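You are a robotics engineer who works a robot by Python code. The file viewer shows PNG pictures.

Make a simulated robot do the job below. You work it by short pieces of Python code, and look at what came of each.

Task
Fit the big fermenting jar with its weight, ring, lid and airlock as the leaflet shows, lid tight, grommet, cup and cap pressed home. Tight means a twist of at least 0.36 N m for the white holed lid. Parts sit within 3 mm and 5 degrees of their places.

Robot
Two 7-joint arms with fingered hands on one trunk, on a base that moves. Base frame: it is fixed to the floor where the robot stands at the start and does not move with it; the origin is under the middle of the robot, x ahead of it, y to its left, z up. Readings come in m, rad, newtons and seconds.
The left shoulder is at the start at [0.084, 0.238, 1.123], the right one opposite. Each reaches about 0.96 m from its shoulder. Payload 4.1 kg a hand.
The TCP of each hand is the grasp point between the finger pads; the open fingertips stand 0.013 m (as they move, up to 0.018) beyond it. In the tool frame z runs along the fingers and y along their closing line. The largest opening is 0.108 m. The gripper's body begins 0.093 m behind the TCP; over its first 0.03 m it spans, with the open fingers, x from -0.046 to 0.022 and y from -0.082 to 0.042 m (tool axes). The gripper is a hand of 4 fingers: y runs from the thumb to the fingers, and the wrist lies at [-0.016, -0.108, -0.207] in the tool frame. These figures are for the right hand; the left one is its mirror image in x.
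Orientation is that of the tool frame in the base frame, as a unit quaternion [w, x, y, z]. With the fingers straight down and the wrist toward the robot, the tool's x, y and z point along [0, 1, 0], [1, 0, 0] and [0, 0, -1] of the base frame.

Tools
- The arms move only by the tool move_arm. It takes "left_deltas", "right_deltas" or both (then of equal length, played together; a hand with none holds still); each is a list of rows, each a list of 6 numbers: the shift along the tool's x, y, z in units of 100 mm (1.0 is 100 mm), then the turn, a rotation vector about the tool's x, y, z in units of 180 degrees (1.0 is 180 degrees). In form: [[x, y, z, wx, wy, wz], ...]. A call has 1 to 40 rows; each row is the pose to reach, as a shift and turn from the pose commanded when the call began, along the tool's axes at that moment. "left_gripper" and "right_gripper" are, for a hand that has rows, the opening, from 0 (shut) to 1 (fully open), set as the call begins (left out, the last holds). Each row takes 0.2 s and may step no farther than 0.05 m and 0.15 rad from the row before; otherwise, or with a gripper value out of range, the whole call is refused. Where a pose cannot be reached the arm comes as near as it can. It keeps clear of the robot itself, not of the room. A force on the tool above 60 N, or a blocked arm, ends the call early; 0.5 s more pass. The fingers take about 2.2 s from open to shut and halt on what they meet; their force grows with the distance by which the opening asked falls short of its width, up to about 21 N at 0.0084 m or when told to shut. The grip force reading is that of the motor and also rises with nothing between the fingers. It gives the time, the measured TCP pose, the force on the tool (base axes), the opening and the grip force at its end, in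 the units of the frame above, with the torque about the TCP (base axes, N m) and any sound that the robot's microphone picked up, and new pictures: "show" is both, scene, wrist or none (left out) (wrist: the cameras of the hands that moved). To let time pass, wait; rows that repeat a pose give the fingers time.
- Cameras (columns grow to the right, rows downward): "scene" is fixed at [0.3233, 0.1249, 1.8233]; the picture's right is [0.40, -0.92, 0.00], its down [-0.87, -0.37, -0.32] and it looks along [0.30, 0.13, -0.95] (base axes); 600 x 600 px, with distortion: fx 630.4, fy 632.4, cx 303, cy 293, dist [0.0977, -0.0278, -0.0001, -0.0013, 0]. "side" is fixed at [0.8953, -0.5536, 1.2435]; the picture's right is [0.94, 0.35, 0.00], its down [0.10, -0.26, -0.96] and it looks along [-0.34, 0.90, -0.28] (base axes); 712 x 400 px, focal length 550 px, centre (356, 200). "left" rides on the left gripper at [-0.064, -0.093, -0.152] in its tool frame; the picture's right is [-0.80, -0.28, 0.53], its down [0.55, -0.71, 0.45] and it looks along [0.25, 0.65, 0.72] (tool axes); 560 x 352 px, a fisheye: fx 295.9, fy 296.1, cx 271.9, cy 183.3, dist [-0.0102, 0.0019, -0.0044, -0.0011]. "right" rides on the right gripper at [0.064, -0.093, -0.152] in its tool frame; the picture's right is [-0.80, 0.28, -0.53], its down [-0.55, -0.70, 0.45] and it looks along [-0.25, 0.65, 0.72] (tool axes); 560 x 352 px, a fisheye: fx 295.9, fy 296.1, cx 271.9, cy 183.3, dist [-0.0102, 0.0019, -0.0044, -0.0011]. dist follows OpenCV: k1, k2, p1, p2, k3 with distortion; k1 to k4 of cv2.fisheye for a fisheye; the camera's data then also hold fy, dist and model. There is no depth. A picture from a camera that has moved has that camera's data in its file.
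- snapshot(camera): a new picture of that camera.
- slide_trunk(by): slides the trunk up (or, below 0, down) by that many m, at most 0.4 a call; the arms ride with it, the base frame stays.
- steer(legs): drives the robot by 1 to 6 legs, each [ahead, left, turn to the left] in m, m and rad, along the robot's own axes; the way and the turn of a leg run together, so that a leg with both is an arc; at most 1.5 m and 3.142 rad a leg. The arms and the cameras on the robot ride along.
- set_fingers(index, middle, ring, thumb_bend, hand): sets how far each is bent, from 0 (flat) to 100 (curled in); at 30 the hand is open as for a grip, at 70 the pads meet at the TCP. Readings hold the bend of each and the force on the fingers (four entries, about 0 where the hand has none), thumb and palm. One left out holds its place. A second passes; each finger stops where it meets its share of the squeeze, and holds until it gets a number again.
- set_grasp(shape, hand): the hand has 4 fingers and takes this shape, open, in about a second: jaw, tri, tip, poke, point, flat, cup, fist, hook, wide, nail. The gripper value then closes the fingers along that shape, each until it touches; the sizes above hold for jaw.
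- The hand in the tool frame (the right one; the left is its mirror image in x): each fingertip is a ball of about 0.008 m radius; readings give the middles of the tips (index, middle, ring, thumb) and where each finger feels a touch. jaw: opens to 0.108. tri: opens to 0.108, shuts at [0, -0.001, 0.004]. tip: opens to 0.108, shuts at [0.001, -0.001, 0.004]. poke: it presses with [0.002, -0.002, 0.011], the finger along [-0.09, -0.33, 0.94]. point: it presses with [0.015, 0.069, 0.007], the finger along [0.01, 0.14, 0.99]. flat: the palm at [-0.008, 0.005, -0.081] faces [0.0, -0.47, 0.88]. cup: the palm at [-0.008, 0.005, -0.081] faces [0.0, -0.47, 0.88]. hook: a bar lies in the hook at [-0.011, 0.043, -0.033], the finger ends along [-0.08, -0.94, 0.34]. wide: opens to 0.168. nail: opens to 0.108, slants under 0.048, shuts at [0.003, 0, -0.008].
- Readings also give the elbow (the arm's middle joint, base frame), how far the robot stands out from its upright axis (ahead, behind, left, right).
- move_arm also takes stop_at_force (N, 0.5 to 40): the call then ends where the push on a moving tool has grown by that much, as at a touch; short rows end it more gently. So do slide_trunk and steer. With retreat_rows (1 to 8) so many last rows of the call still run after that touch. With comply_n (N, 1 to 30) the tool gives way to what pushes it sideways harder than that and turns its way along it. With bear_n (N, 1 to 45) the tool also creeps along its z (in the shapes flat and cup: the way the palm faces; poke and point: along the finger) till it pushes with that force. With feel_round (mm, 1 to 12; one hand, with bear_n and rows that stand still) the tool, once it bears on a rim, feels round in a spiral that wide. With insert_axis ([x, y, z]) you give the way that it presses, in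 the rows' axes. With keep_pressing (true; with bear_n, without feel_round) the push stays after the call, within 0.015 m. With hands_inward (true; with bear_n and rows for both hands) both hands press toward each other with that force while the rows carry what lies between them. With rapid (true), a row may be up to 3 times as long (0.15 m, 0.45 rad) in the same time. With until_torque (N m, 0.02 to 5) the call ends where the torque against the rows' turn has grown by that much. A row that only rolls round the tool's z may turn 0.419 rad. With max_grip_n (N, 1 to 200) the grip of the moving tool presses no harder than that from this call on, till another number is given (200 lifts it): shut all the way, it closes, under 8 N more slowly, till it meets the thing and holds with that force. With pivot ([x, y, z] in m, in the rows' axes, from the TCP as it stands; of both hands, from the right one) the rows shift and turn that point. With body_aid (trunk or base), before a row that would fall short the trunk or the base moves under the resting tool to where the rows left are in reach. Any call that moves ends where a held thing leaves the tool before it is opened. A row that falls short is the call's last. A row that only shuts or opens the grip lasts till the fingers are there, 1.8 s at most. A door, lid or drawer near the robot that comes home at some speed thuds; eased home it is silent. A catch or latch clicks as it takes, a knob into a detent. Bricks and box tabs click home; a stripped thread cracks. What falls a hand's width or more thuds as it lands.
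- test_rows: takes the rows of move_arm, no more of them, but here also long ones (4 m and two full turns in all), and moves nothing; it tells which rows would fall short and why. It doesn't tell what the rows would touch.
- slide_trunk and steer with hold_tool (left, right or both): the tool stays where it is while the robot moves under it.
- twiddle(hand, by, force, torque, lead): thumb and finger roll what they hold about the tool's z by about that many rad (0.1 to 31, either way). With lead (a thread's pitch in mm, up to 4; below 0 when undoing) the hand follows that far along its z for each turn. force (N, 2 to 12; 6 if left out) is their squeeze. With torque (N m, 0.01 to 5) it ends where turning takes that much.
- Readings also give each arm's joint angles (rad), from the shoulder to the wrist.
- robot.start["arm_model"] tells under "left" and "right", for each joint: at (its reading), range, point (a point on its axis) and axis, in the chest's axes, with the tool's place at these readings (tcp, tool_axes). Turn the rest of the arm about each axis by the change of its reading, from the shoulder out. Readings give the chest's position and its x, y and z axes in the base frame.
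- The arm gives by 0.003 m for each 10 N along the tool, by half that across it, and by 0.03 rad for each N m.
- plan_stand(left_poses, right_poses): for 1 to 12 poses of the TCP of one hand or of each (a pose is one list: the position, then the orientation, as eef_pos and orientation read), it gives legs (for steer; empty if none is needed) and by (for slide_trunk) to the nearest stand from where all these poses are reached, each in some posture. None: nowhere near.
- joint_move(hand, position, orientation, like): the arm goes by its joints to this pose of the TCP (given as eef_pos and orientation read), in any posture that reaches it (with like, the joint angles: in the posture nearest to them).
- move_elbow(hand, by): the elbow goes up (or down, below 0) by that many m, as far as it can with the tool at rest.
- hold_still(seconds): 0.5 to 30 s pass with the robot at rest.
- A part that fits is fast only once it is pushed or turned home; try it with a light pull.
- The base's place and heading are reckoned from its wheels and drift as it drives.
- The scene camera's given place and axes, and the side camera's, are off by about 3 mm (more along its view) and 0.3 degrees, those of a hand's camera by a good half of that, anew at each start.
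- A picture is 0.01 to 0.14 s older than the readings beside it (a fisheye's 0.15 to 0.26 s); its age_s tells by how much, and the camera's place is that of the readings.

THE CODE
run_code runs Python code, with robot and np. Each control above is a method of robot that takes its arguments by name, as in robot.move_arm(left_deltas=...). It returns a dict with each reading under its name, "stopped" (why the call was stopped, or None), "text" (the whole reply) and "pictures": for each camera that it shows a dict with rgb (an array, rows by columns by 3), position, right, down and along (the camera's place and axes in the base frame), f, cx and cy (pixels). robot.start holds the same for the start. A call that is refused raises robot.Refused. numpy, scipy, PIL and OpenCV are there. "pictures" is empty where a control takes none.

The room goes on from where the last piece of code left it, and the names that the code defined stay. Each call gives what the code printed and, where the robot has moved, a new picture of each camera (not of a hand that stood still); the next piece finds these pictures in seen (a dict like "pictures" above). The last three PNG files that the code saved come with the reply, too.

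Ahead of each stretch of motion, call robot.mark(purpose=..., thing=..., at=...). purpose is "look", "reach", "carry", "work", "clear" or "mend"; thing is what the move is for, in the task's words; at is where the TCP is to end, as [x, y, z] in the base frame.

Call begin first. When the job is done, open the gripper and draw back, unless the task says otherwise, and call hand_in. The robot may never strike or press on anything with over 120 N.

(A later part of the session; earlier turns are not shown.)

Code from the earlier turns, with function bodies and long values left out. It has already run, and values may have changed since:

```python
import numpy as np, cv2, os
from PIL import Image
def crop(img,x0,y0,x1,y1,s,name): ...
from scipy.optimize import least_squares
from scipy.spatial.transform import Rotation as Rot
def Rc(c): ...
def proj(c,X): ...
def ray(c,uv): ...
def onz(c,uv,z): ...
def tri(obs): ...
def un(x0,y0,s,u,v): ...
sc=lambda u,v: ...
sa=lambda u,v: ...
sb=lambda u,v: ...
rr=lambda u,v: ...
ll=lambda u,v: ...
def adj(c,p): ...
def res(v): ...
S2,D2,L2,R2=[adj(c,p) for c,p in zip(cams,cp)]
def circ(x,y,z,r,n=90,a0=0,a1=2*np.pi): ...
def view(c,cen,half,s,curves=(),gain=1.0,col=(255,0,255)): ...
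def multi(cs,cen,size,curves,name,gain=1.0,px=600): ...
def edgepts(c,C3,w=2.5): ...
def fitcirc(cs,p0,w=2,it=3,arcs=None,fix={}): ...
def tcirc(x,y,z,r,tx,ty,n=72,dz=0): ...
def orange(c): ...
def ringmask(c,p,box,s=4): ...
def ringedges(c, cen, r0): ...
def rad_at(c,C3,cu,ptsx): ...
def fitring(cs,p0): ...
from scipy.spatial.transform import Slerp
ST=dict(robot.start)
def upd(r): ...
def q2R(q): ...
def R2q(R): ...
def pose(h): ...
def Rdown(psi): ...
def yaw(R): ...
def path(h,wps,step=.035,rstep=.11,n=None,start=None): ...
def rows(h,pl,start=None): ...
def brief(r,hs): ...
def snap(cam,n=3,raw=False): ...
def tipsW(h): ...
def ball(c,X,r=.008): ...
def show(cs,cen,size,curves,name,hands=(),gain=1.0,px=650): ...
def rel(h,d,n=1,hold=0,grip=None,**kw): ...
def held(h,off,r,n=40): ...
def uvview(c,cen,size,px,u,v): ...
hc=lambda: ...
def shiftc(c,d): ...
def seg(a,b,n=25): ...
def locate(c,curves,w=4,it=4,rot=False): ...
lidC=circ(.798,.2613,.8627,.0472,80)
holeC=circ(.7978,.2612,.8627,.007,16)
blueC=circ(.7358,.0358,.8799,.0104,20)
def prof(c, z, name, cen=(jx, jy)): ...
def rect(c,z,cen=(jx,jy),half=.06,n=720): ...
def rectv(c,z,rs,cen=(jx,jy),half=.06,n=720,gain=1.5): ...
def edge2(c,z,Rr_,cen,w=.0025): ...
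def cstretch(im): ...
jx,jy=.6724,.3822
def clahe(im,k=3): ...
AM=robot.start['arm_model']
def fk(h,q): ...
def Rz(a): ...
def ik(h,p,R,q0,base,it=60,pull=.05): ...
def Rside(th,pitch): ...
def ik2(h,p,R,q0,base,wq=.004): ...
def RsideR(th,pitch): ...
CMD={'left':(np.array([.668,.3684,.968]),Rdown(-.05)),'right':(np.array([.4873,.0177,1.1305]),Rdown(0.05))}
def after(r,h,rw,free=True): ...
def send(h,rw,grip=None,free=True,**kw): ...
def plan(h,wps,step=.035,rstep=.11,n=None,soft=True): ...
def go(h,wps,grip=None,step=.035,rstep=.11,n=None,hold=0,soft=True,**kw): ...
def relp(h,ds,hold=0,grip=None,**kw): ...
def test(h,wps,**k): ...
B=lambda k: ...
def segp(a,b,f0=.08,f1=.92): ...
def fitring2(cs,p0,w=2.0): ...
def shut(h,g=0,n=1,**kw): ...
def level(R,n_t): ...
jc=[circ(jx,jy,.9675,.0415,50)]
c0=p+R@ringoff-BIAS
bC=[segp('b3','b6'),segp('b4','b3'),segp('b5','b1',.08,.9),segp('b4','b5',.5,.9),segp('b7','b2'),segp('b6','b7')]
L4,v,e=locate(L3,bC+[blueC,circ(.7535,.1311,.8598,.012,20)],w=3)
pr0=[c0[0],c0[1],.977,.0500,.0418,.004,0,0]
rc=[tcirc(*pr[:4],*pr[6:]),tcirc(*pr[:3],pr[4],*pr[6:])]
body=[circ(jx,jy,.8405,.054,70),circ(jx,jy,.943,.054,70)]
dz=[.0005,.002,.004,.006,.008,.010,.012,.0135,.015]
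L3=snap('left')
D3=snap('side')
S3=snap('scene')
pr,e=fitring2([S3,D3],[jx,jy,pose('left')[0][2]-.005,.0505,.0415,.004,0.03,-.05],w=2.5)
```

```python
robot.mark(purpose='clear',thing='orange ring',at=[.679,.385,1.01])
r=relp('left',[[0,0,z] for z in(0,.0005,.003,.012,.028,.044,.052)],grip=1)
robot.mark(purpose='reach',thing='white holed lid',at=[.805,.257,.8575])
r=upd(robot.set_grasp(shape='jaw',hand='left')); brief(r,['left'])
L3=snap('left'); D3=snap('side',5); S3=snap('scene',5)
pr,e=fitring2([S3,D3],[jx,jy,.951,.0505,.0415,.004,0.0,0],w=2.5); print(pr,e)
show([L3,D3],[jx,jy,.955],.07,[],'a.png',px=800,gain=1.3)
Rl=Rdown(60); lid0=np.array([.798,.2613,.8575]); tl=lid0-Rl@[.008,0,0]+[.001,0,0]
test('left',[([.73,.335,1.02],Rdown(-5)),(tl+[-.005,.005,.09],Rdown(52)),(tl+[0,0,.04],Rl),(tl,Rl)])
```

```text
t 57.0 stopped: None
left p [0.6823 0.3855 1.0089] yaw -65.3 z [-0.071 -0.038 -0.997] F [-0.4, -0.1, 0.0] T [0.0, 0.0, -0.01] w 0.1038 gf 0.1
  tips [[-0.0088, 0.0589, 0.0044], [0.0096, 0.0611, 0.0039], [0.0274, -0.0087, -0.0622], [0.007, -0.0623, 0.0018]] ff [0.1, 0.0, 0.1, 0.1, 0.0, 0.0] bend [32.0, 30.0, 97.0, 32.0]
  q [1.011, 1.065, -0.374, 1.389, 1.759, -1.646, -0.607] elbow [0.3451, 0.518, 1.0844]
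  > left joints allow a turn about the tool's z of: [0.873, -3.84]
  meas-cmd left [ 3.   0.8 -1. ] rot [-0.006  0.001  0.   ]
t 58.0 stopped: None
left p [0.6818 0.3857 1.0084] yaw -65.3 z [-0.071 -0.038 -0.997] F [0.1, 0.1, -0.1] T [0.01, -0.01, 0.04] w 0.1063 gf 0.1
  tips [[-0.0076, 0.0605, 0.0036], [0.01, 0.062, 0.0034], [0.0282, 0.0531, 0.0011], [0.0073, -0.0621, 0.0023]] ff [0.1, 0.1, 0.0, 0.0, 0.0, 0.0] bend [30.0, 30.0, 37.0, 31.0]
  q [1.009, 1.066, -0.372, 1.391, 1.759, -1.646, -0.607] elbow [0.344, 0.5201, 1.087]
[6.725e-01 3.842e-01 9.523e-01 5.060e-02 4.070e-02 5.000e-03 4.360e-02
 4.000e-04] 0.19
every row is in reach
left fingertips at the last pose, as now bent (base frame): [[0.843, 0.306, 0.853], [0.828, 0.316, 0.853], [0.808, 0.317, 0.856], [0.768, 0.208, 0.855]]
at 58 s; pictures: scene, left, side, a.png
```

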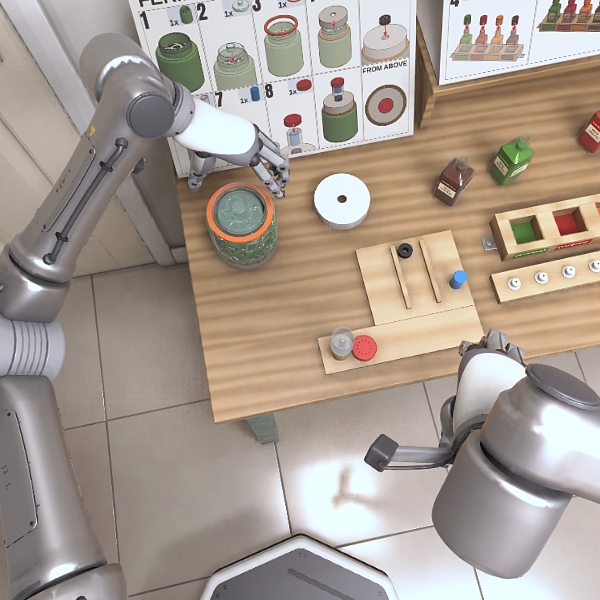

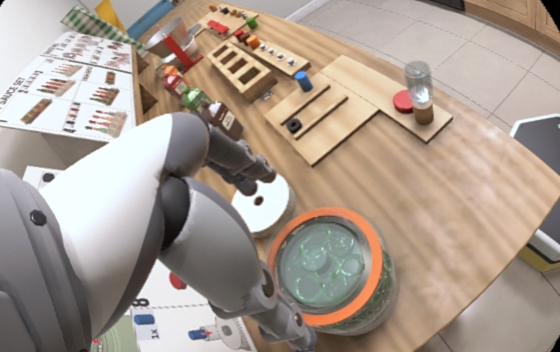

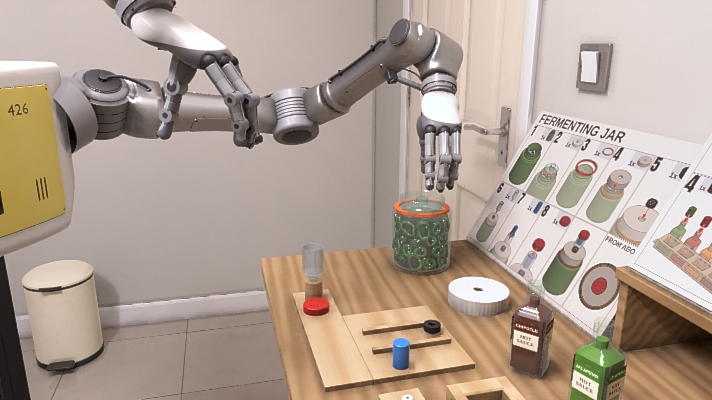

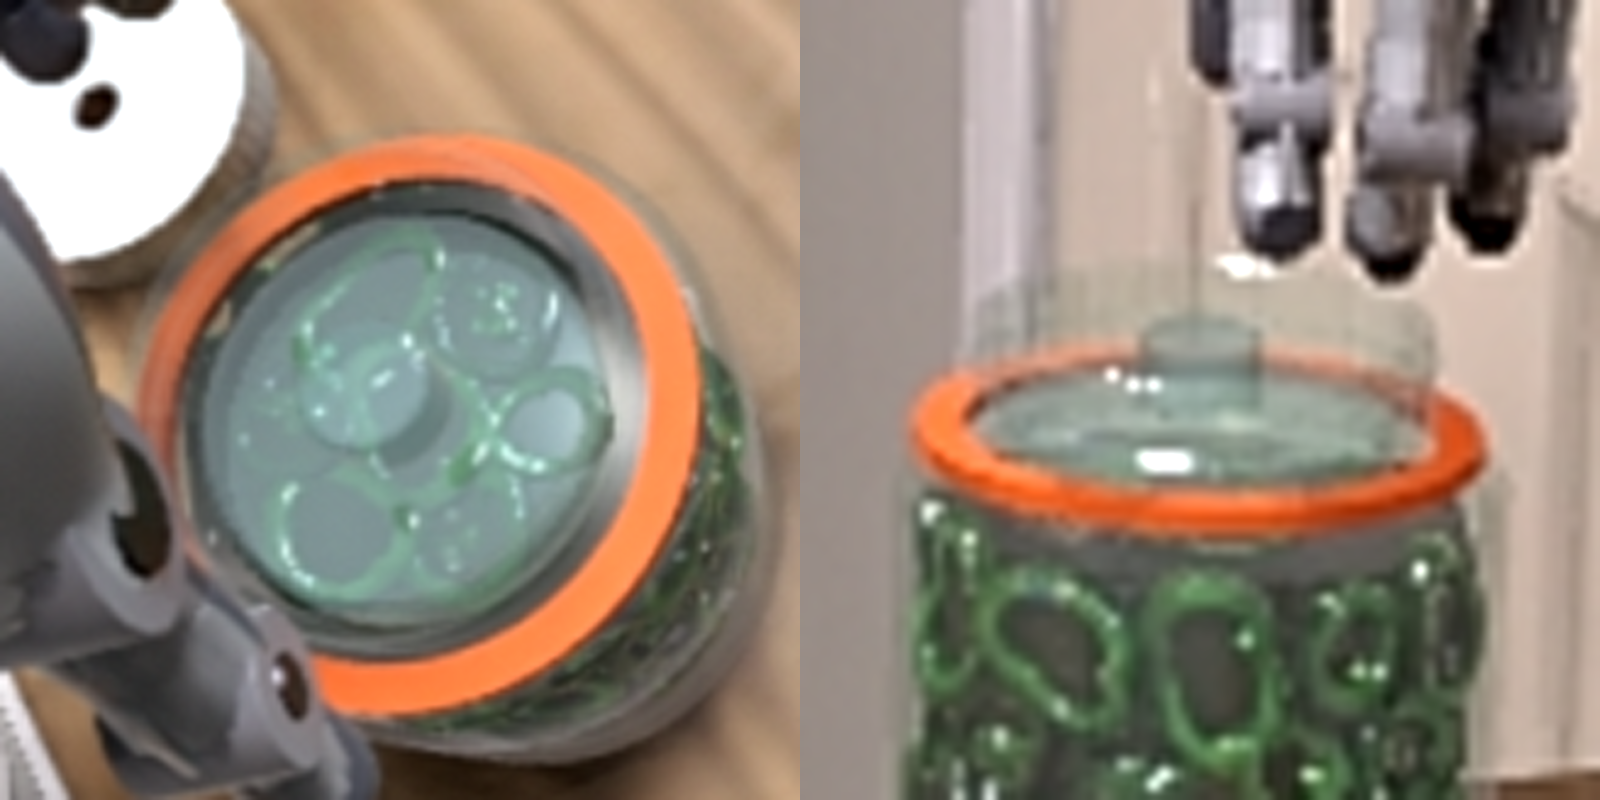

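```python
CMD['left']=(np.array([.6815,.3855,1.0088]),CMD['left'][1])
r=go('left',[([.73,.335,1.02],Rdown(-5)),(tl+[-.005,.005,.09],Rdown(52)),(tl+[0,0,.04],Rl),(tl+[0,0,.012],Rl),(tl,Rl)],grip=1,step=.028)
L3=snap('left'); D3=snap('side')
show([L3,D3],[.798,.2613,.86],.075,[lidC,holeC],'a.png',['left'],px=800)
```

```text
t 63.4 stopped: None
left p [0.8037 0.2553 0.858 ] yaw 60.2 z [-0.002  0.001 -1.   ] F [0.1, -0.1, -0.1] T [0.0, 0.04, -0.01] w 0.1063 gf 0.1
  tips [[-0.0076, 0.0605, 0.0036], [0.01, 0.062, 0.0034], [0.028, 0.0616, 0.0001], [0.0073, -0.0609, 0.0019]] ff [0.0, 0.0, 0.0, 0.0, 0.0, 0.1] bend [30.0, 30.0, 30.0, 31.0]
  q [1.117, 0.515, -0.881, 1.19, 0.492, -1.796, 1.698] elbow [0.4375, 0.3348, 1.006]
  > left joints allow a turn about the tool's z of: [2.443, -0.698]
  meas-cmd left [-2.2 -2.   0.5] rot [0.001 0.002 0.004]
at 63 s; pictures: scene, left, side, a.png
```

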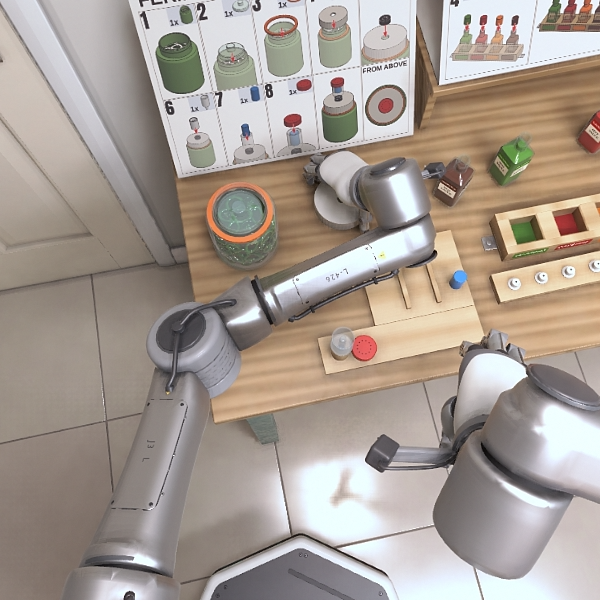

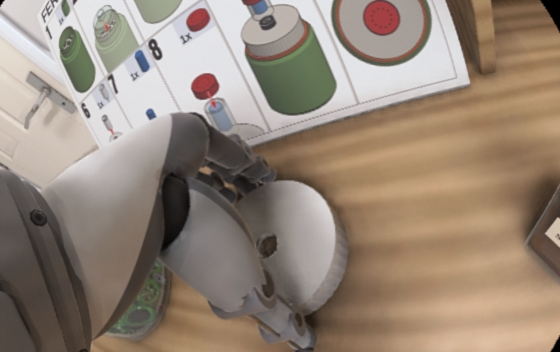

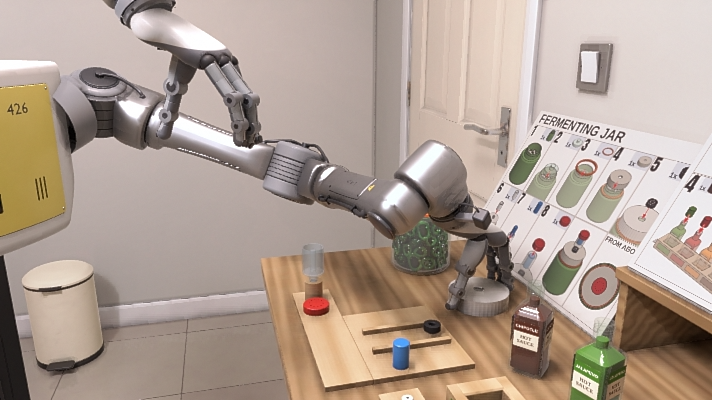

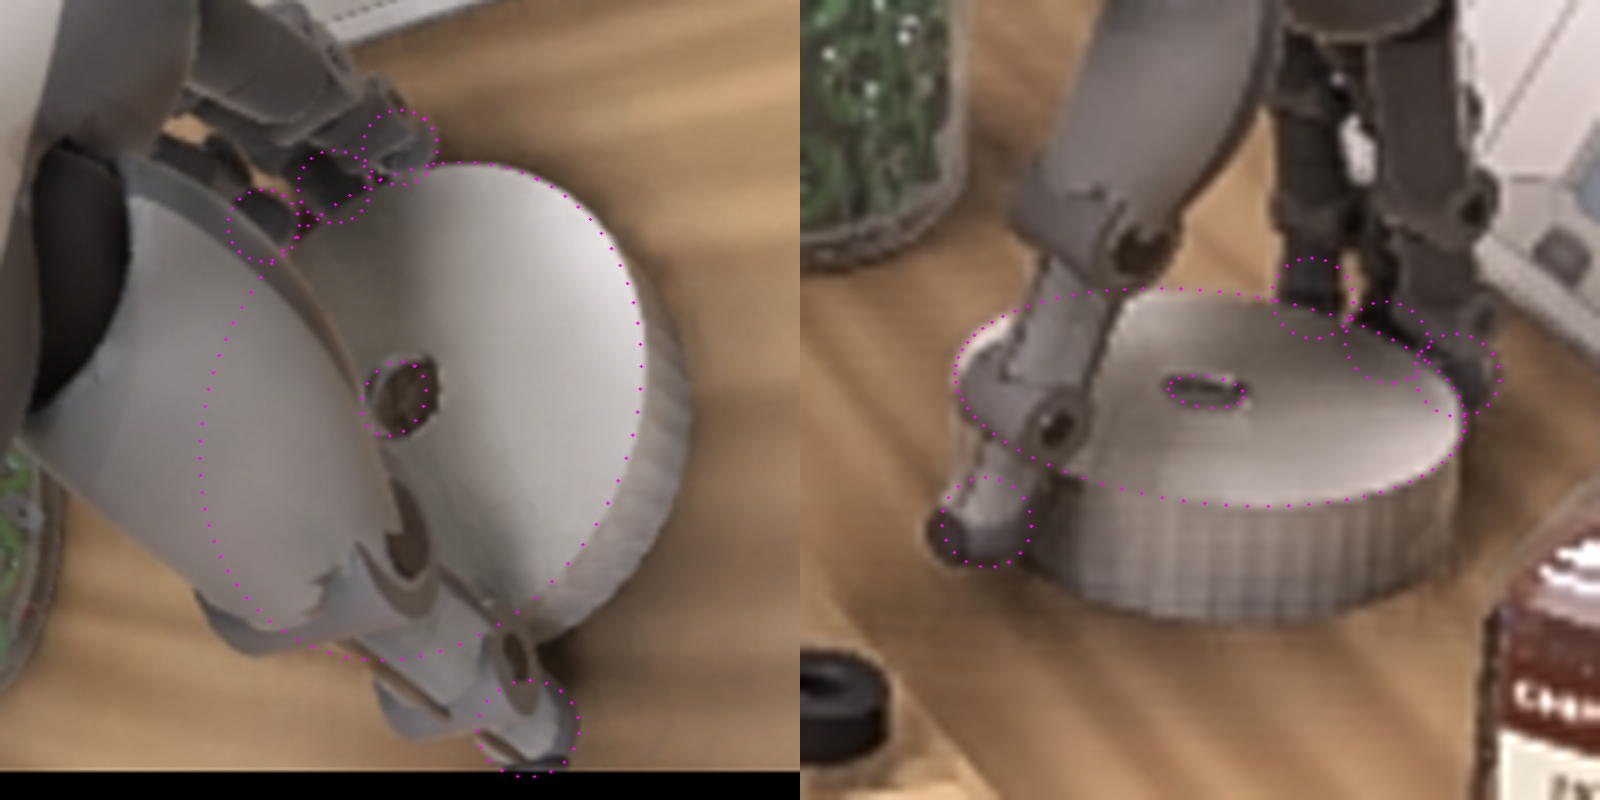

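```python
r=shut('left',0,n=2,max_grip_n=18)
CMD['left']=(np.array([.8042,.2558,.858]),CMD['left'][1])
L3=snap('left'); D3=snap('side')
L4,v,e=locate(L3,[circ(.798,.2613,.8627,.0472,60,-1.9,1.2)],w=3); print(v.round(4),e)
show([L3,D3],[.798,.2613,.86],.075,[lidC,holeC],'a.png',['left'],px=800)
for ps in (80,100,115):
    Rj=Rdown(ps); tj=np.array([jx,jy,.995])-Rj@[.008,.002,0]
    test('left',[([.80,.258,.93],None),([.775,.285,1.0],Rdown(60+(ps-60)*.3)),(tj+[.015,-.015,.02],Rj),(tj,Rj),(tj-[0,0,.03],Rj)])
```

```text
t 64.8 stopped: None
left p [0.8038 0.2553 0.8582] yaw 60.2 z [-0.002  0.001 -1.   ] F [-0.5, 0.1, -0.4] T [-0.02, -0.01, -0.01] w 0.0896 gf 18.4
  tips [[-0.0085, 0.0491, 0.0036], [0.0097, 0.0547, 0.005], [0.0275, 0.0474, -0.0007], [0.0063, -0.0546, 0.0031]] ff [2.7, 0.1, 0.4, 0.0, 3.2, 0.0] bend [40.0, 36.0, 41.0, 36.0]
  q [1.117, 0.515, -0.881, 1.19, 0.492, -1.796, 1.698] elbow [0.4375, 0.3348, 1.006]
  > left_mean force: [-0.1, -0.04, 0.06]
  > left_touch: [[-0.007, 0.0428, 0.0032], -, [0.0249, 0.0411, 0.0], [0.0061, -0.0461, -0.0006]]
  > right_mean force: [0.09, -0.1, 0.0]
  > left joints allow a turn about the tool's z of: [2.443, -0.698]
  meas-cmd left [-1.6 -1.5  0.6] rot [0.    0.001 0.003]
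[ 0.0006  0.0007  0.0007  0.      0.     -0.    ] 0.10242493227735039
every row is in reach
left fingertips at the last pose, as now bent (base frame): [[0.697, 0.426, 0.96], [0.679, 0.435, 0.96], [0.661, 0.431, 0.964], [0.665, 0.328, 0.961]]
every row is in reach
left fingertips at the last pose, as now bent (base frame): [[0.681, 0.432, 0.96], [0.661, 0.434, 0.96], [0.645, 0.424, 0.964], [0.684, 0.328, 0.961]]
every row is in reach
left fingertips at the last pose, as now bent (base frame): [[0.668, 0.433, 0.96], [0.649, 0.429, 0.96], [0.635, 0.415, 0.964], [0.698, 0.333, 0.961]]
at 65 s; pictures: scene, left, side, a.png
```

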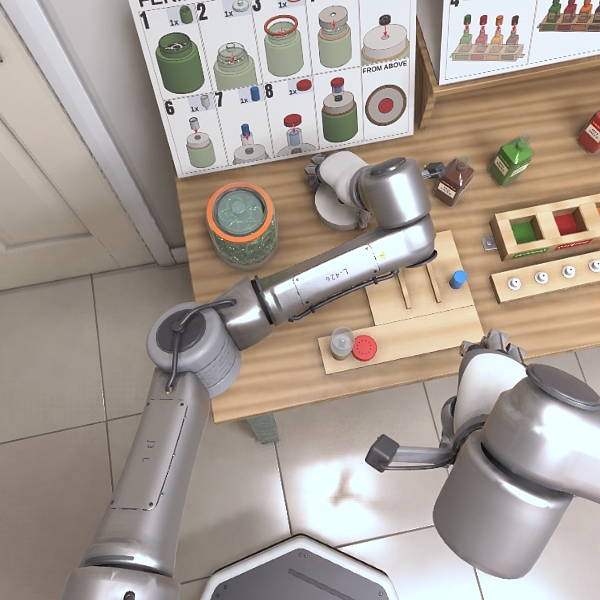

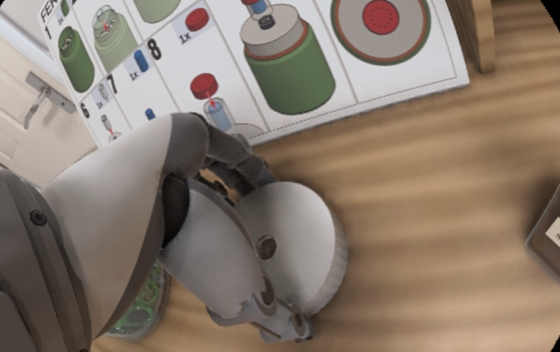

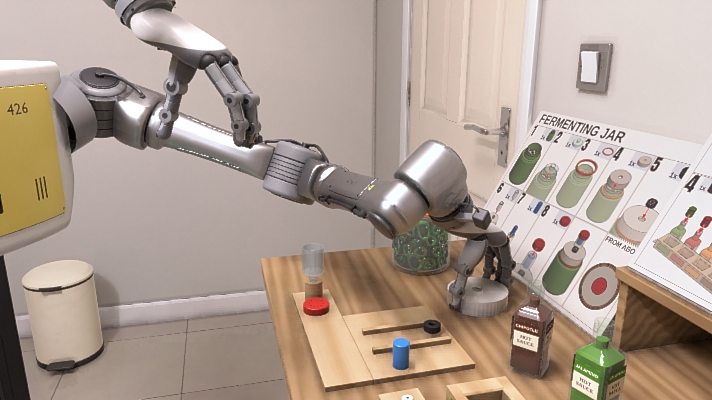

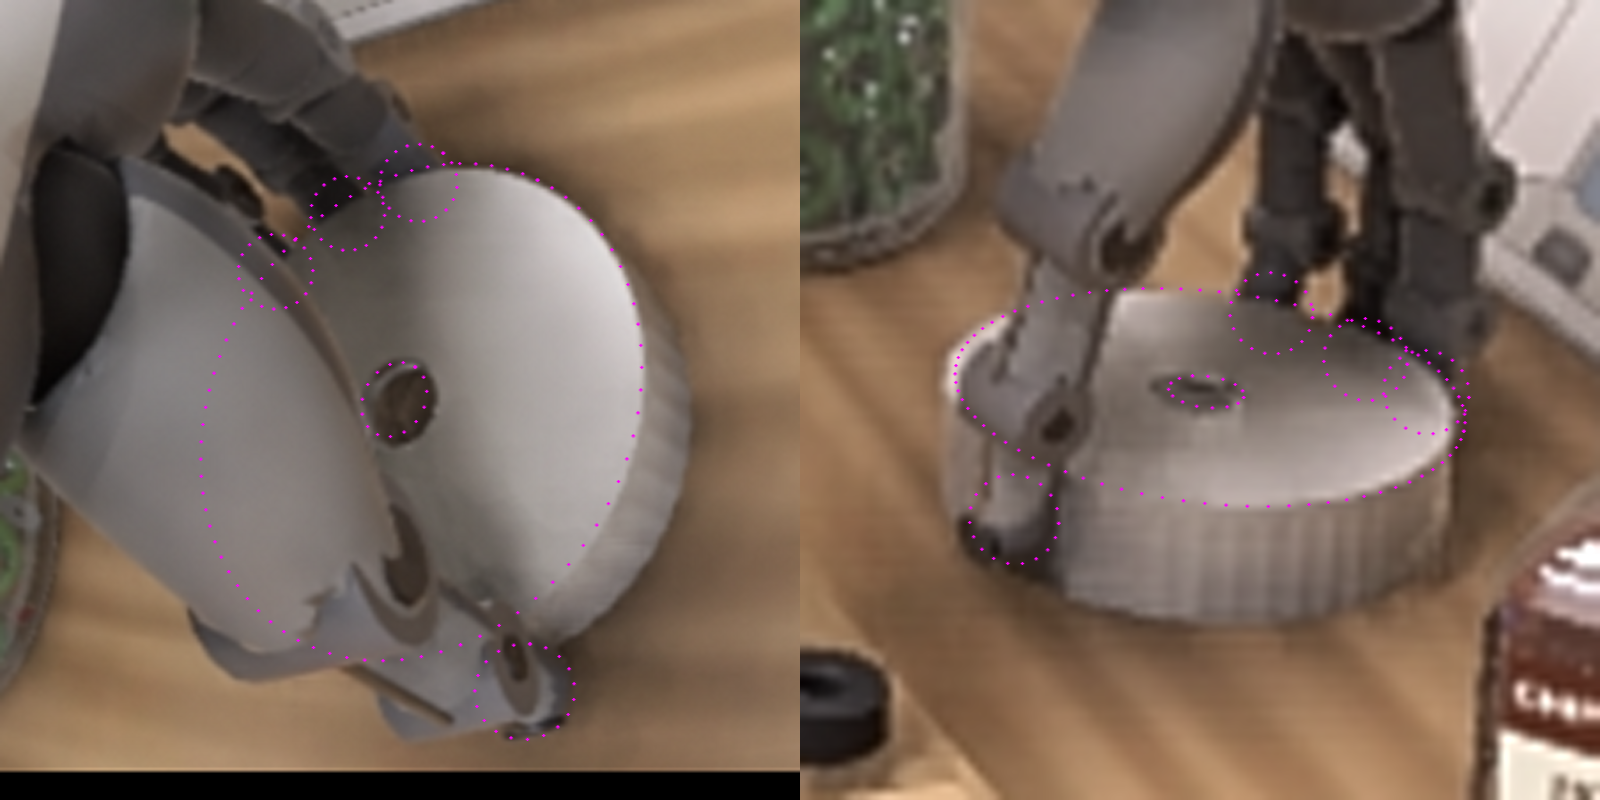

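```python
jx,jy=.6724,.3826
Rj=Rdown(105); tj=np.array([jx,jy,.994])-Rj@[.008,0,0]+[.001,.001,0]
robot.mark(purpose='carry',thing='white holed lid',at=(tj-[0,0,.015]).tolist())
p0=CMD['left'][0]
rw=plan('left',[(p0+[0,0,.012],None),([.80,.258,.93],None),([.775,.285,1.0],Rdown(74)),(tj+[.018,-.018,.018],Rj),(tj,Rj)],step=.028)
rw=[[0,0,0,0,0,0],[0,0,-.01,0,0,0]]+rw+[rw[-1]]
r=send('left',rw)
L3=snap('left'); D3=snap('side',5); S3=snap('scene',5)
p,R=pose('left'); c0=p+R@[.008,0,-.0045]
lc=lambda c:[circ(*c,.0472,60),circ(c[0],c[1],c[2]-.0225,.0472,60),circ(*c,.007,16)]
rc=[circ(jx,jy,.952,.0502,60)]
show([L3,D3,S3,S3],[jx,jy,.975],.075,lc(c0)+rc,'a.png',px=750,gain=1.2)
```

```text
t 69.0 stopped: None
left p [0.6807 0.3879 0.9938] yaw 104.8 z [ 0.005 -0.005 -1.   ] F [0.1, -0.2, -0.2] T [0.0, 0.01, -0.01] w 0.0879 gf 18.2
  tips [[-0.0085, 0.0491, 0.0036], [0.0089, 0.0526, 0.0041], [0.0273, 0.047, 0.0009], [0.0059, -0.0516, 0.0027]] ff [11.2, 3.4, 2.7, 0.0, 17.0, 0.1] bend [40.0, 37.0, 41.0, 36.0]
  q [1.705, 1.051, -1.667, 1.578, 1.552, -1.902, 2.611] elbow [0.3908, 0.4476, 1.2479]
  > left_touch: [[-0.0064, 0.0438, 0.0039], [0.0095, 0.0469, 0.0042], [0.0251, 0.0415, 0.0], [0.0053, -0.0464, 0.0004]]
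  > left joints allow a turn about the tool's z of: [4.189, -1.047]
  meas-cmd left [-0.4  2.2 -0.2] rot [-0.005 -0.005 -0.003]
at 69 s; pictures: scene, left, side, a.png
```

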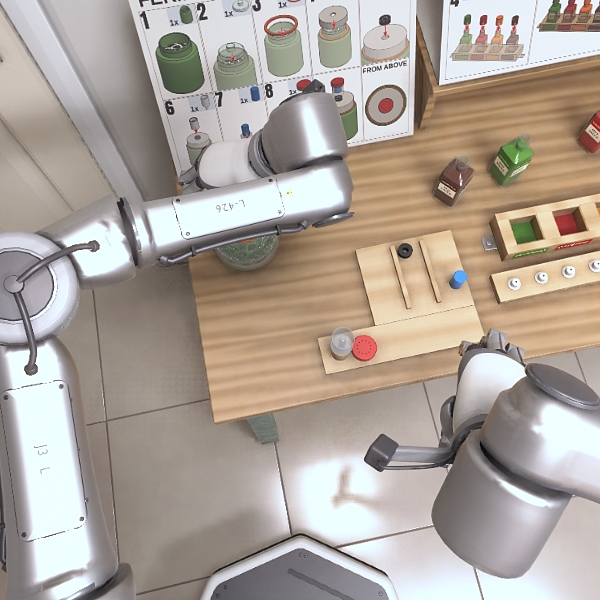

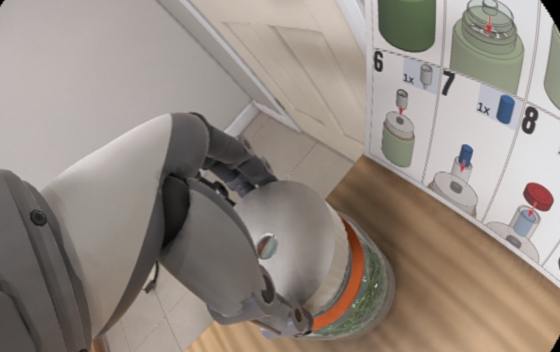

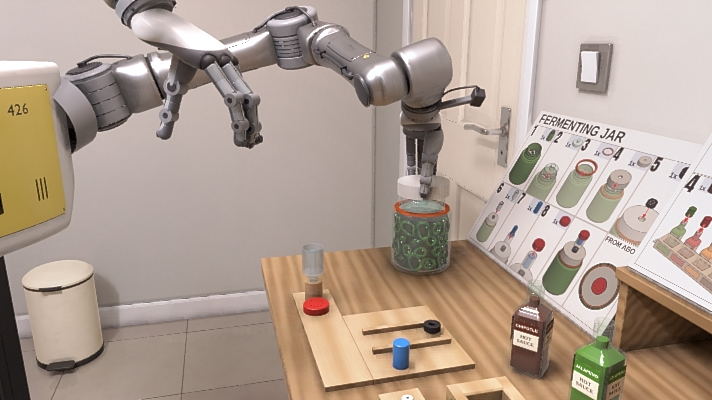

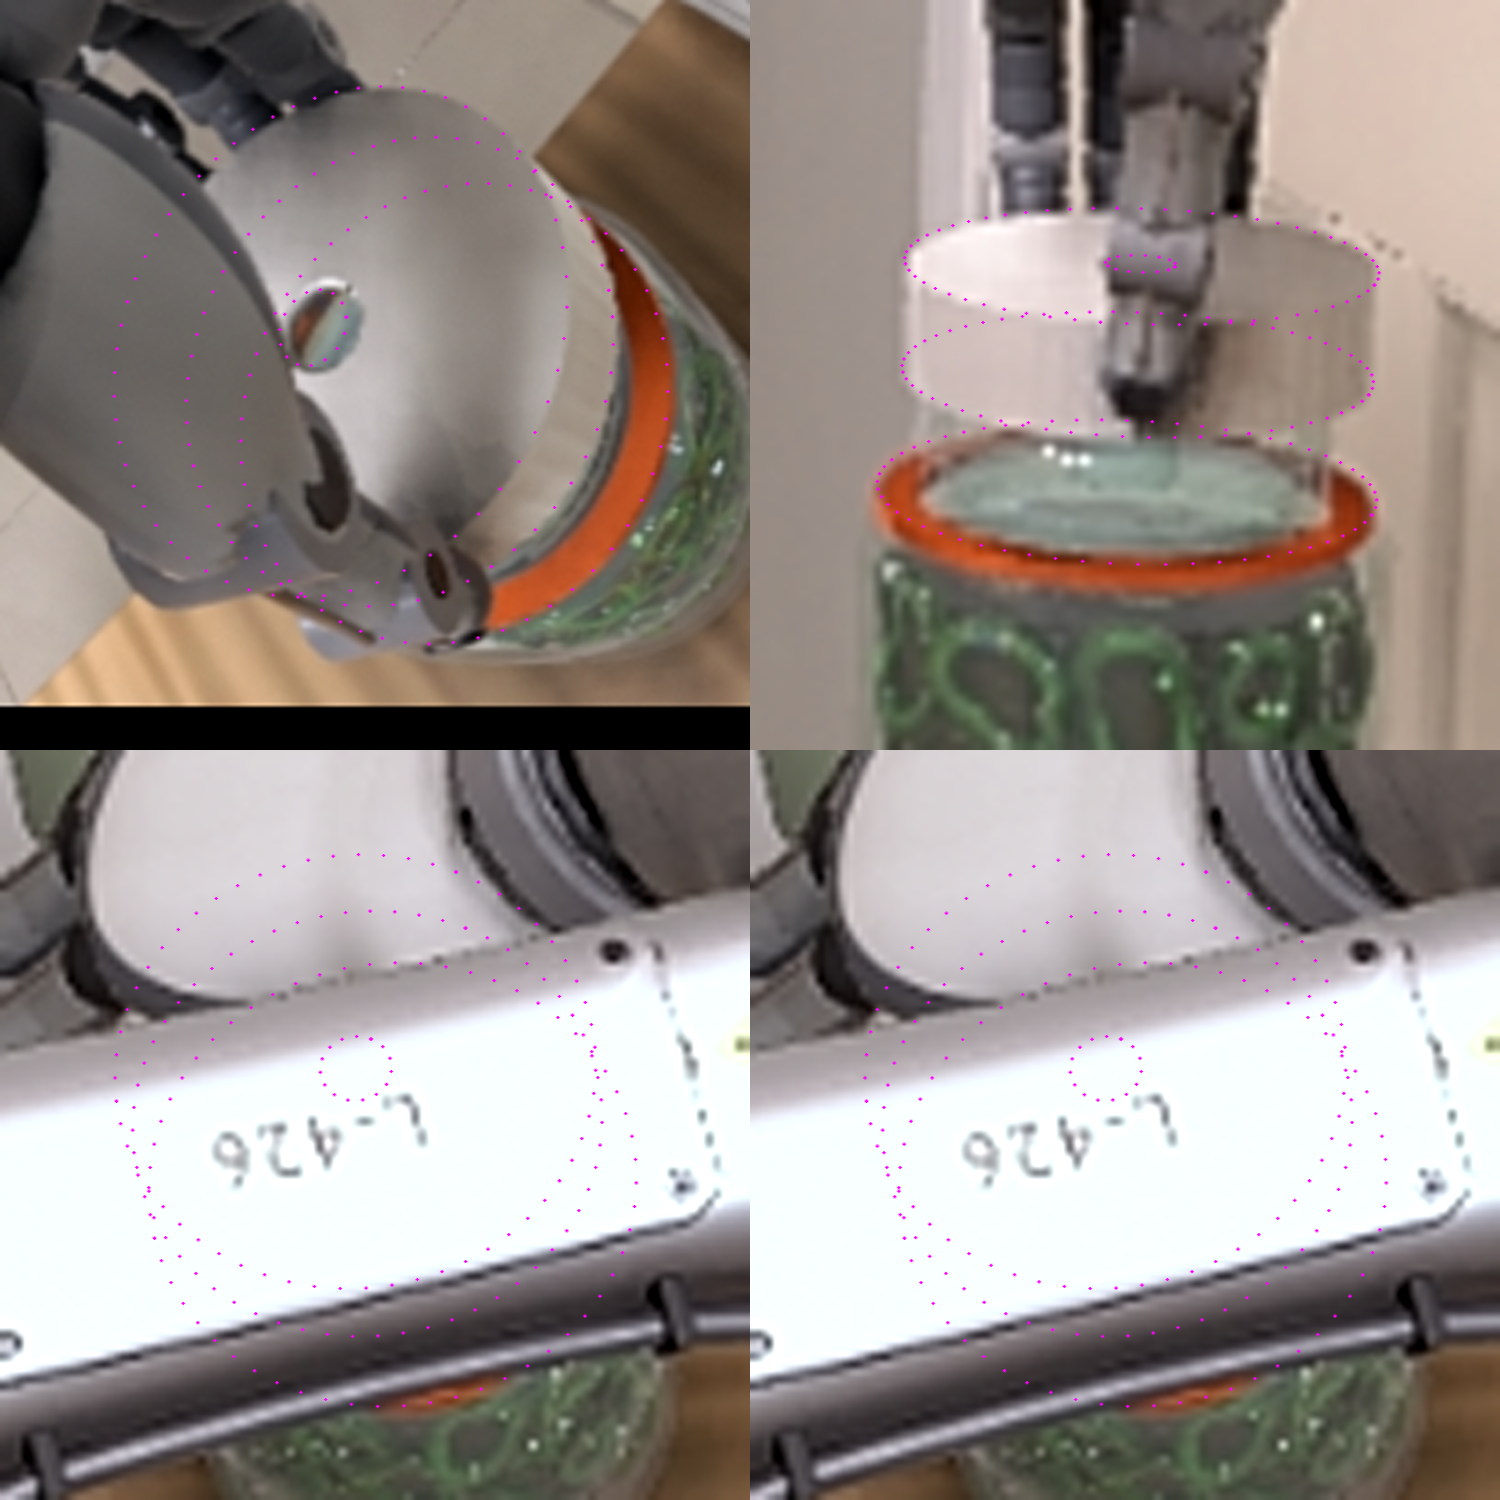

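```python
def track(h,pl,q0):
    q=np.array(q0,float); rg=np.array(AM[h]['range']); out=[]
    for p,R in pl:
        pc=np.array(p)-[.005,.003,1.115]
        for k in range(6):
            t,Rt,P_,A=fk(h,q); e=np.r_[pc-t,.3*Rot.from_matrix(R@Rt.T).as_rotvec()]; J=np.vstack([np.cross(A,t-P_).T,.3*A.T])
            mg=np.minimum(q-rg[:,0],rg[:,1]-q); W=np.diag(np.clip(mg/.35,.02,1)**2)
            q=np.clip(q+W@J.T@np.linalg.solve(J@W@J.T+1e-5*np.eye(6),e),rg[:,0]+.02,rg[:,1]-.02)
        out.append((q.copy(),np.linalg.norm(e)))
    return out
def caps(h,q,wide=.07):
    t,R,P_,A=fk(h,q); o=np.array([.005,.003,1.115]); P_=P_+o; t=t+o; s=1 if h=='right' else -1
    d=P_[5]-P_[4]; foot=P_[4]+A[4]*(d@A[4]); n=(P_[5]-foot)/np.linalg.norm(P_[5]-foot); T=lambda x,y,z:t+R@[s*x,y,z]
    return {'upper':(P_[2],P_[3],.055),'elbow':(P_[3],P_[3],.075),'fore':(P_[4],foot,.045),'j6':(foot-n*.02,P_[5]+n*.02,.052),'j7':(P_[5]-A[6]*s*0,P_[6],.045),'palm':(P_[6],T(-.012,-.005,-.09),.04),'cam':(T(.064,-.093,-.152),T(.064,-.093,-.152),.025),'fing':(T(-.01,.02,-.085),T(-.01,wide,-.01),.033),'thumb':(T(-.005,-.04,-.1),T(-.005,-wide,-.005),.02)}
def cd(a,b):
    pa=np.linspace(a[0],a[1],12); pb=np.linspace(b[0],b[1],12); return np.linalg.norm(pa[:,None]-pb[None],axis=2).min()-a[2]-b[2]
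OB={'cup':(np.array([.5557,.166,.85]),np.array([.5557,.166,.925]),.018)}
def clear(h,pl,q0,obs,wide=.07,skip=()):
    tr=track(h,pl,q0); best={}
    for i,(q,e) in enumerate(tr):
        C=caps(h,q,wide)
        for k,c in C.items():
            if k in skip: continue
            for n,o in obs.items():
                d=cd(c,o)
                if d<best.get(n,(9,))[0]: best[n]=(round(d,3),k,i)
            d=min(c[0][2],c[1][2])-c[2]-.84
            if k not in('fing','thumb') and d<best.get('table',(9,))[0]: best['table']=(round(d,3),k,i)
    print(' q end',tr[-1][0].round(2),'err',round(max(e for q,e in tr),4),best); return tr
# left stroke postures
stroke=[(np.array([jx,jy,.968])-Rdown(a)@[.008,0,0],Rdown(a)) for a in np.arange(105,-126,-10)]
trL=track('left',stroke,ST['left_joint angles']); print([(int(a),q.round(1).tolist()) for a,(q,e) in zip(np.arange(105,-126,-10),trL)][::4])
def rplan(th,pitch,z=.892,dep=.012):
    Rg=RsideR(th,pitch); zh=np.r_[Rg[:2,2]/np.linalg.norm(Rg[:2,2]),0]; tg=np.array([jx,jy,z])+zh*dep
    Rm=Slerp([0,1],Rot.from_matrix([CMD['right'][1],Rg]))(.6).as_matrix()
    return [(np.array([.555,.20,1.06]),Rm),(tg-zh*.115+[0,0,.06],Rg),(tg-zh*.05+[0,0,.012],Rg),(tg,Rg)]
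for th,pitch in [(45,25),(52,25),(60,25),(55,35),(52,15)]:
    wp=rplan(th,pitch); print(th,pitch); pl=path('right',wp,start=CMD['right'])
    tr=clear('right',pl,ST['right_joint angles'],OB,wide=.095)
    CR=caps('right',tr[-1][0]); m=min((round(cd(a,b),3),ka,kb,i) for i,(q,e) in enumerate(trL) for ka,a in caps('left',q).items() for kb,b in CR.items() if not(ka in('fing','thumb') and kb in('fing','thumb','palm')))
    print(' arms',m); test('right',wp)
```

```text
[(105, [1.6, 1.0, -1.7, 1.6, 1.5, -1.9, 2.6]), (65, [1.5, 1.2, -1.5, 1.9, 1.2, -1.7, 2.1]), (25, [1.4, 1.4, -1.5, 2.0, 1.0, -1.2, 1.5]), (-15, [1.4, 1.5, -1.5, 1.9, 1.3, -0.8, 0.7]), (-55, [1.4, 1.4, -1.3, 1.6, 2.1, -0.9, -0.6]), (-95, [1.4, 1.2, -1.2, 1.2, 2.3, -1.5, -1.3])]
45 25
 q end [ 1.64 -0.38 -1.41  0.6  -2.81  1.16 -0.23] err 0.0082 {'cup': (np.float64(0.037), 'fing', 13), 'table': (np.float64(0.041), 'palm', 18)}
 arms (np.float64(-0.025), 'j6', 'j6', 9)
right hand would fall short: row 19, 20 (row 19: the arm would meet the robot's body; short by 0.01 m and 0.0 rad; the last pose is in reach with the trunk moved by -0.1 m; with body_aid the robot looks for a place from which the rows are in reach)
right fingertips at the last pose, as now bent (base frame): [[0.728, 0.351, 0.899], [0.723, 0.345, 0.881], [0.715, 0.337, 0.867], [0.636, 0.432, 0.885]]
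52 25
 q end [ 1.65 -0.3  -1.48  0.75 -2.78  1.09 -0.21] err 0.0 {'cup': (np.float64(0.031), 'palm', 12), 'table': (np.float64(0.039), 'palm', 17)}
 arms (np.float64(-0.024), 'j6', 'j6', 8)
every row is in reach
right fingertips at the last pose, as now bent (base frame): [[0.731, 0.358, 0.899], [0.727, 0.352, 0.881], [0.72, 0.343, 0.867], [0.63, 0.427, 0.885]]
60 25
 q end [ 1.62 -0.21 -1.48  0.87 -2.81  0.98 -0.24] err 0.0 {'cup': (np.float64(0.02), 'palm', 12), 'table': (np.float64(0.039), 'palm', 17)}
 arms (np.float64(-0.025), 'j6', 'j6', 7)
every row is in reach
right fingertips at the last pose, as now bent (base frame): [[0.734, 0.367, 0.899], [0.731, 0.36, 0.881], [0.725, 0.35, 0.867], [0.624, 0.421, 0.885]]
55 35
 q end [ 1.64 -0.28 -1.36  0.7  -2.67  1.07 -0.52] err 0.0 {'cup': (np.float64(0.04), 'palm', 11), 'table': (np.float64(0.054), 'palm', 16)}
 arms (np.float64(-0.051), 'j6', 'j6', 7)
every row is in reach
right fingertips at the last pose, as now bent (base frame): [[0.733, 0.362, 0.897], [0.727, 0.353, 0.882], [0.72, 0.342, 0.869], [0.627, 0.424, 0.885]]
52 15
 q end [ 1.69 -0.33 -1.68  0.75 -2.83  1.08  0.12] err 0.0 {'cup': (np.float64(0.02), 'fing', 13), 'table': (np.float64(0.019), 'j6', 18)}
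 arms (np.float64(0.014), 'j6', 'j6', 9)
every row is in reach
right fingertips at the last pose, as now bent (base frame): [[0.731, 0.357, 0.9], [0.728, 0.353, 0.881], [0.723, 0.346, 0.865], [0.631, 0.428, 0.885]]
at 69 s; pictures: scene, side
```

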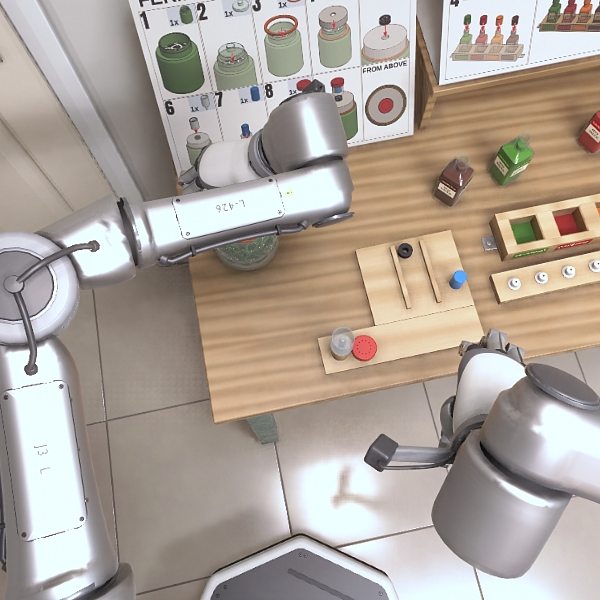

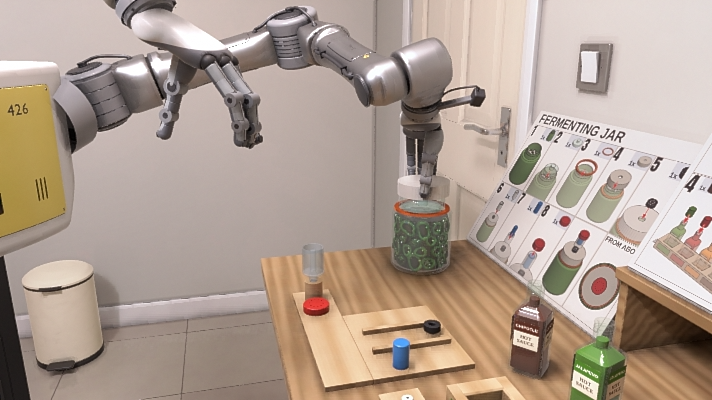

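```python
def arcdir(c,cen): d=np.array(cen[:2])-np.array(c['position'][:2]); return np.arctan2(d[1],d[0])
aL=arcdir(L3,c0); print(np.degrees(aL))
# lid in the hand camera: top edge (right half) and bottom edge (near side)
def fitshape(cs,fn,p0,scale,w=2.5,it=4,prior=None):
    p=np.array(p0,float)
    for k in range(it):
        E=[[edgepts(c,C,w) for C in fn(p,c)] for c in cs]
        def f(q):
            r=[((proj(c,C)-e[0])*e[1]).sum(1) for c,Ec in zip(cs,E) for C,e in zip(fn(q,c),Ec)]
            if prior is not None: r.append(prior(q))
            return np.concatenate(r)
        s=least_squares(f,p,loss='cauchy',f_scale=.35,x_scale=scale); p=s.x; w=max(1.2,w*.7)
    return p,np.median(abs(s.fun))
def gen(c,x,y,r,z0,z1,sg,n=12):
    d=np.array([x,y])-np.array(c['position'][:2]); dist=np.linalg.norm(d); d/=dist; u=np.array([d[1],-d[0]]); al=np.arcsin(r/dist)
    q=np.array([x,y])+sg*r*np.cos(al)*u-r*np.sin(al)*d; return seg(np.r_[q,z0],np.r_[q,z1],n)
def lidfn(q,c):
    x,y,z,tx,ty=q; a=arcdir(c,q); Rm=Rot.from_rotvec([tx,ty,0]).as_matrix(); A=lambda r,dz,a0,a1,n=40:circ(0,0,dz,r,n,a+a0,a+a1)@Rm.T+[x,y,z]
    if c['name']=='left': return [A(.0472,0,-2.6,-.2,60),A(.0472,-.0225,-2.7,-1.9,20),A(.0075,0,-3,3,20)]
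    return [A(.0472,0,.5,2.7),A(.0472,0,-2.7,-.7),A(.0472,-.0225,1.9,2.8,20),A(.0472,-.0225,-2.8,-1.9,20)]
pr_=lambda q:q[3:]/.03
pL,e=fitshape([L3],lidfn,[*c0,0,0],[.001]*3+[.02]*2,prior=pr_); print('lid L',pL.round(4),e)
pLD,e=fitshape([L3,D3],lidfn,[*c0,0,0],[.001]*3+[.02]*2,prior=pr_); print('lid LD',pLD.round(4),e)
def ringfn(q,c):
    a=arcdir(c,q)
    if c['name']=='left': return [circ(q[0],q[1],.9485,.0502,40,a-3.0,a-1.9),circ(q[0],q[1],.9523,.042,40,a-3.0,a-1.9),circ(q[0],q[1],.9523,.0502,15,a-1.6,a-1.1)]
    return [circ(q[0],q[1],.9485,.0502,40,a+1.7,a+4.6),circ(q[0],q[1],.9523,.0502,15,a+1.1,a+1.6),circ(q[0],q[1],.9523,.0502,15,a-1.6,a-1.1)]
qL,e=fitshape([L3],ringfn,[jx,jy],[.001]*2); print('ring L',qL.round(4),e)
qD,e=fitshape([D3],ringfn,[jx,jy],[.001]*2); print('ring D',qD.round(4),e)
qLD,e=fitshape([L3,D3],ringfn,[jx,jy],[.001]*2); print('ring LD',qLD.round(4),e)
ims=[view(c,[jx,jy,.97],h,750/(2*h),lidfn(pLD,c)+ringfn(qLD,c)) for c,h in((L3,100),(D3,38))]
Image.fromarray(np.hstack([cv2.resize(i,(750,750)) for i in ims])).save('a.png')
```

```text
142.47311830289766
lid L [ 0.6724  0.3877  0.9931  0.0312 -0.0081] 0.2531282758408221
lid LD [ 0.6738  0.385   0.9979  0.001  -0.0168] 0.21644846999623912
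ring L [0.6728 0.3824] 0.4526667405513153
ring D [0.673  0.3771] 0.3090434870257248
ring LD [0.6728 0.3824] 0.6026745311528745
at 69 s; pictures: a.png
```

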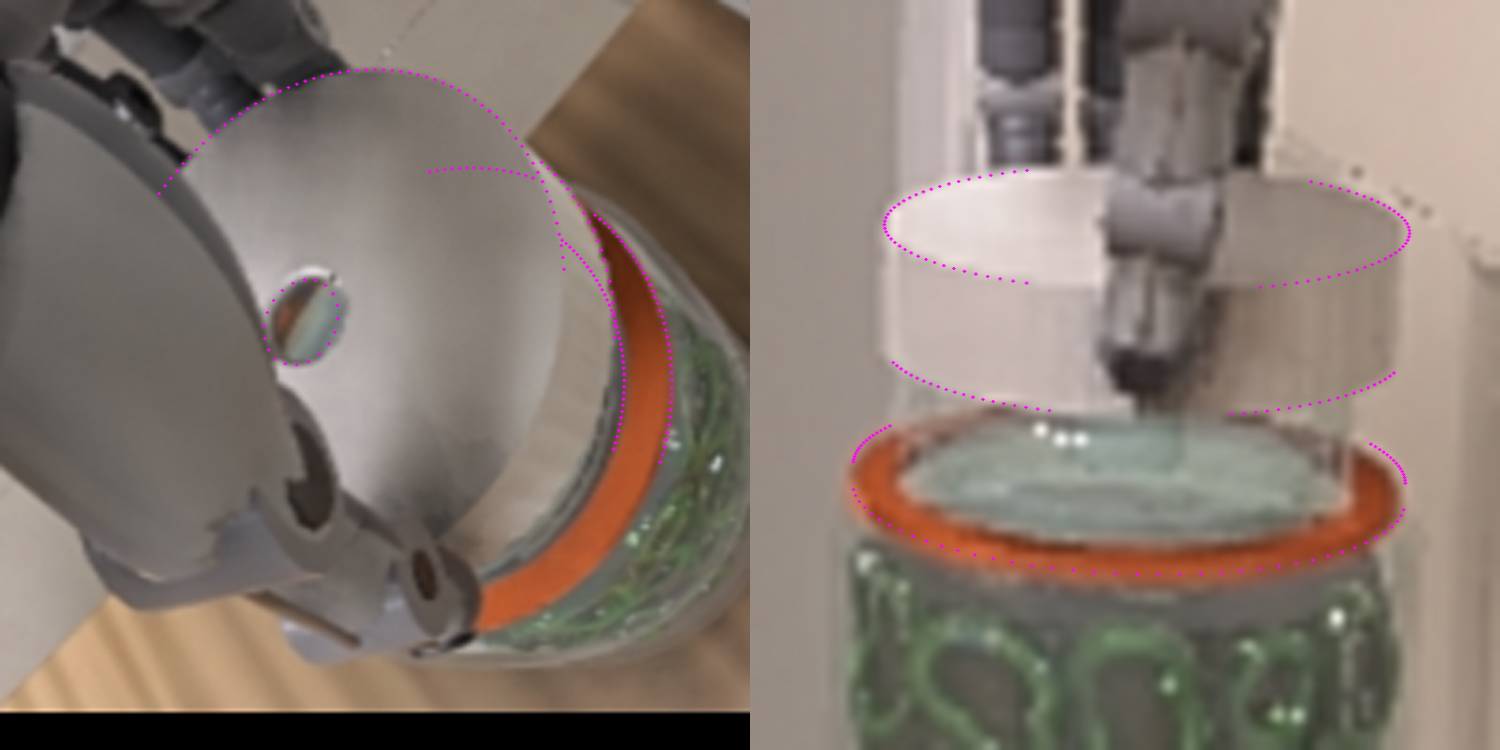

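```python
ZR=.9510
def lidfn(q,c):
    x,y,z,tx,ty=q; a=arcdir(c,q); Rm=Rot.from_rotvec([tx,ty,0]).as_matrix(); A=lambda r,dz,a0,a1,n=40:circ(0,0,dz,r,n,a+a0,a+a1)@Rm.T+[x,y,z]
    if c['name']=='left': return [A(.0472,0,-3.3,-.2,70),A(.0472,-.0225,-3.2,-2.2,30)]
    return [A(.0472,0,.5,2.7),A(.0472,0,-2.7,-.7),A(.0472,-.0225,1.9,2.8,20),A(.0472,-.0225,-2.8,-1.9,20)]
def ringfn(q,c):
    a=arcdir(c,q); z=q[2]
    if c['name']=='left': return [circ(q[0],q[1],z-.004,.0502,50,a-3.55,a-2.3),circ(q[0],q[1],z,.0422,40,a-3.55,a-2.5)]
    return [circ(q[0],q[1],z-.004,.0505,50,a+1.6,a+4.7),circ(q[0],q[1],z,.0505,15,a+1.1,a+1.6),circ(q[0],q[1],z,.0505,15,a-1.6,a-1.1)]
pLD,e=fitshape([L3,D3],lidfn,pLD,[.001]*3+[.02]*2,prior=pr_,w=2); print('lid LD',pLD.round(4),e)
qLD,e=fitshape([L3,D3],ringfn,[jx,jy,ZR],[.001]*3,w=2); print('ring LD',qLD.round(4),e)
p,R=pose('left'); print('lid in tool',R.T@(pLD[:3]-p),'cmd',CMD['left'][0],p)
ims=[view(c,[jx,jy,.97],h,750/(2*h),lidfn(pLD,c)+ringfn(qLD,c)) for c,h in((L3,100),(D3,38))]
Image.fromarray(np.hstack([cv2.resize(i,(750,750)) for i in ims])).save('a.png')
```

```text
lid LD [ 0.6735  0.3854  0.9978 -0.0051 -0.0201] 0.24953301701533567
ring LD [0.6724 0.3838 0.9499] 0.20156080641832327
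lid in tool [ 0.00756357 -0.00061716 -0.00398732] cmd [0.68102055 0.38622791 0.99395   ] [0.6807 0.3879 0.9938]
at 69 s; pictures: a.png
```

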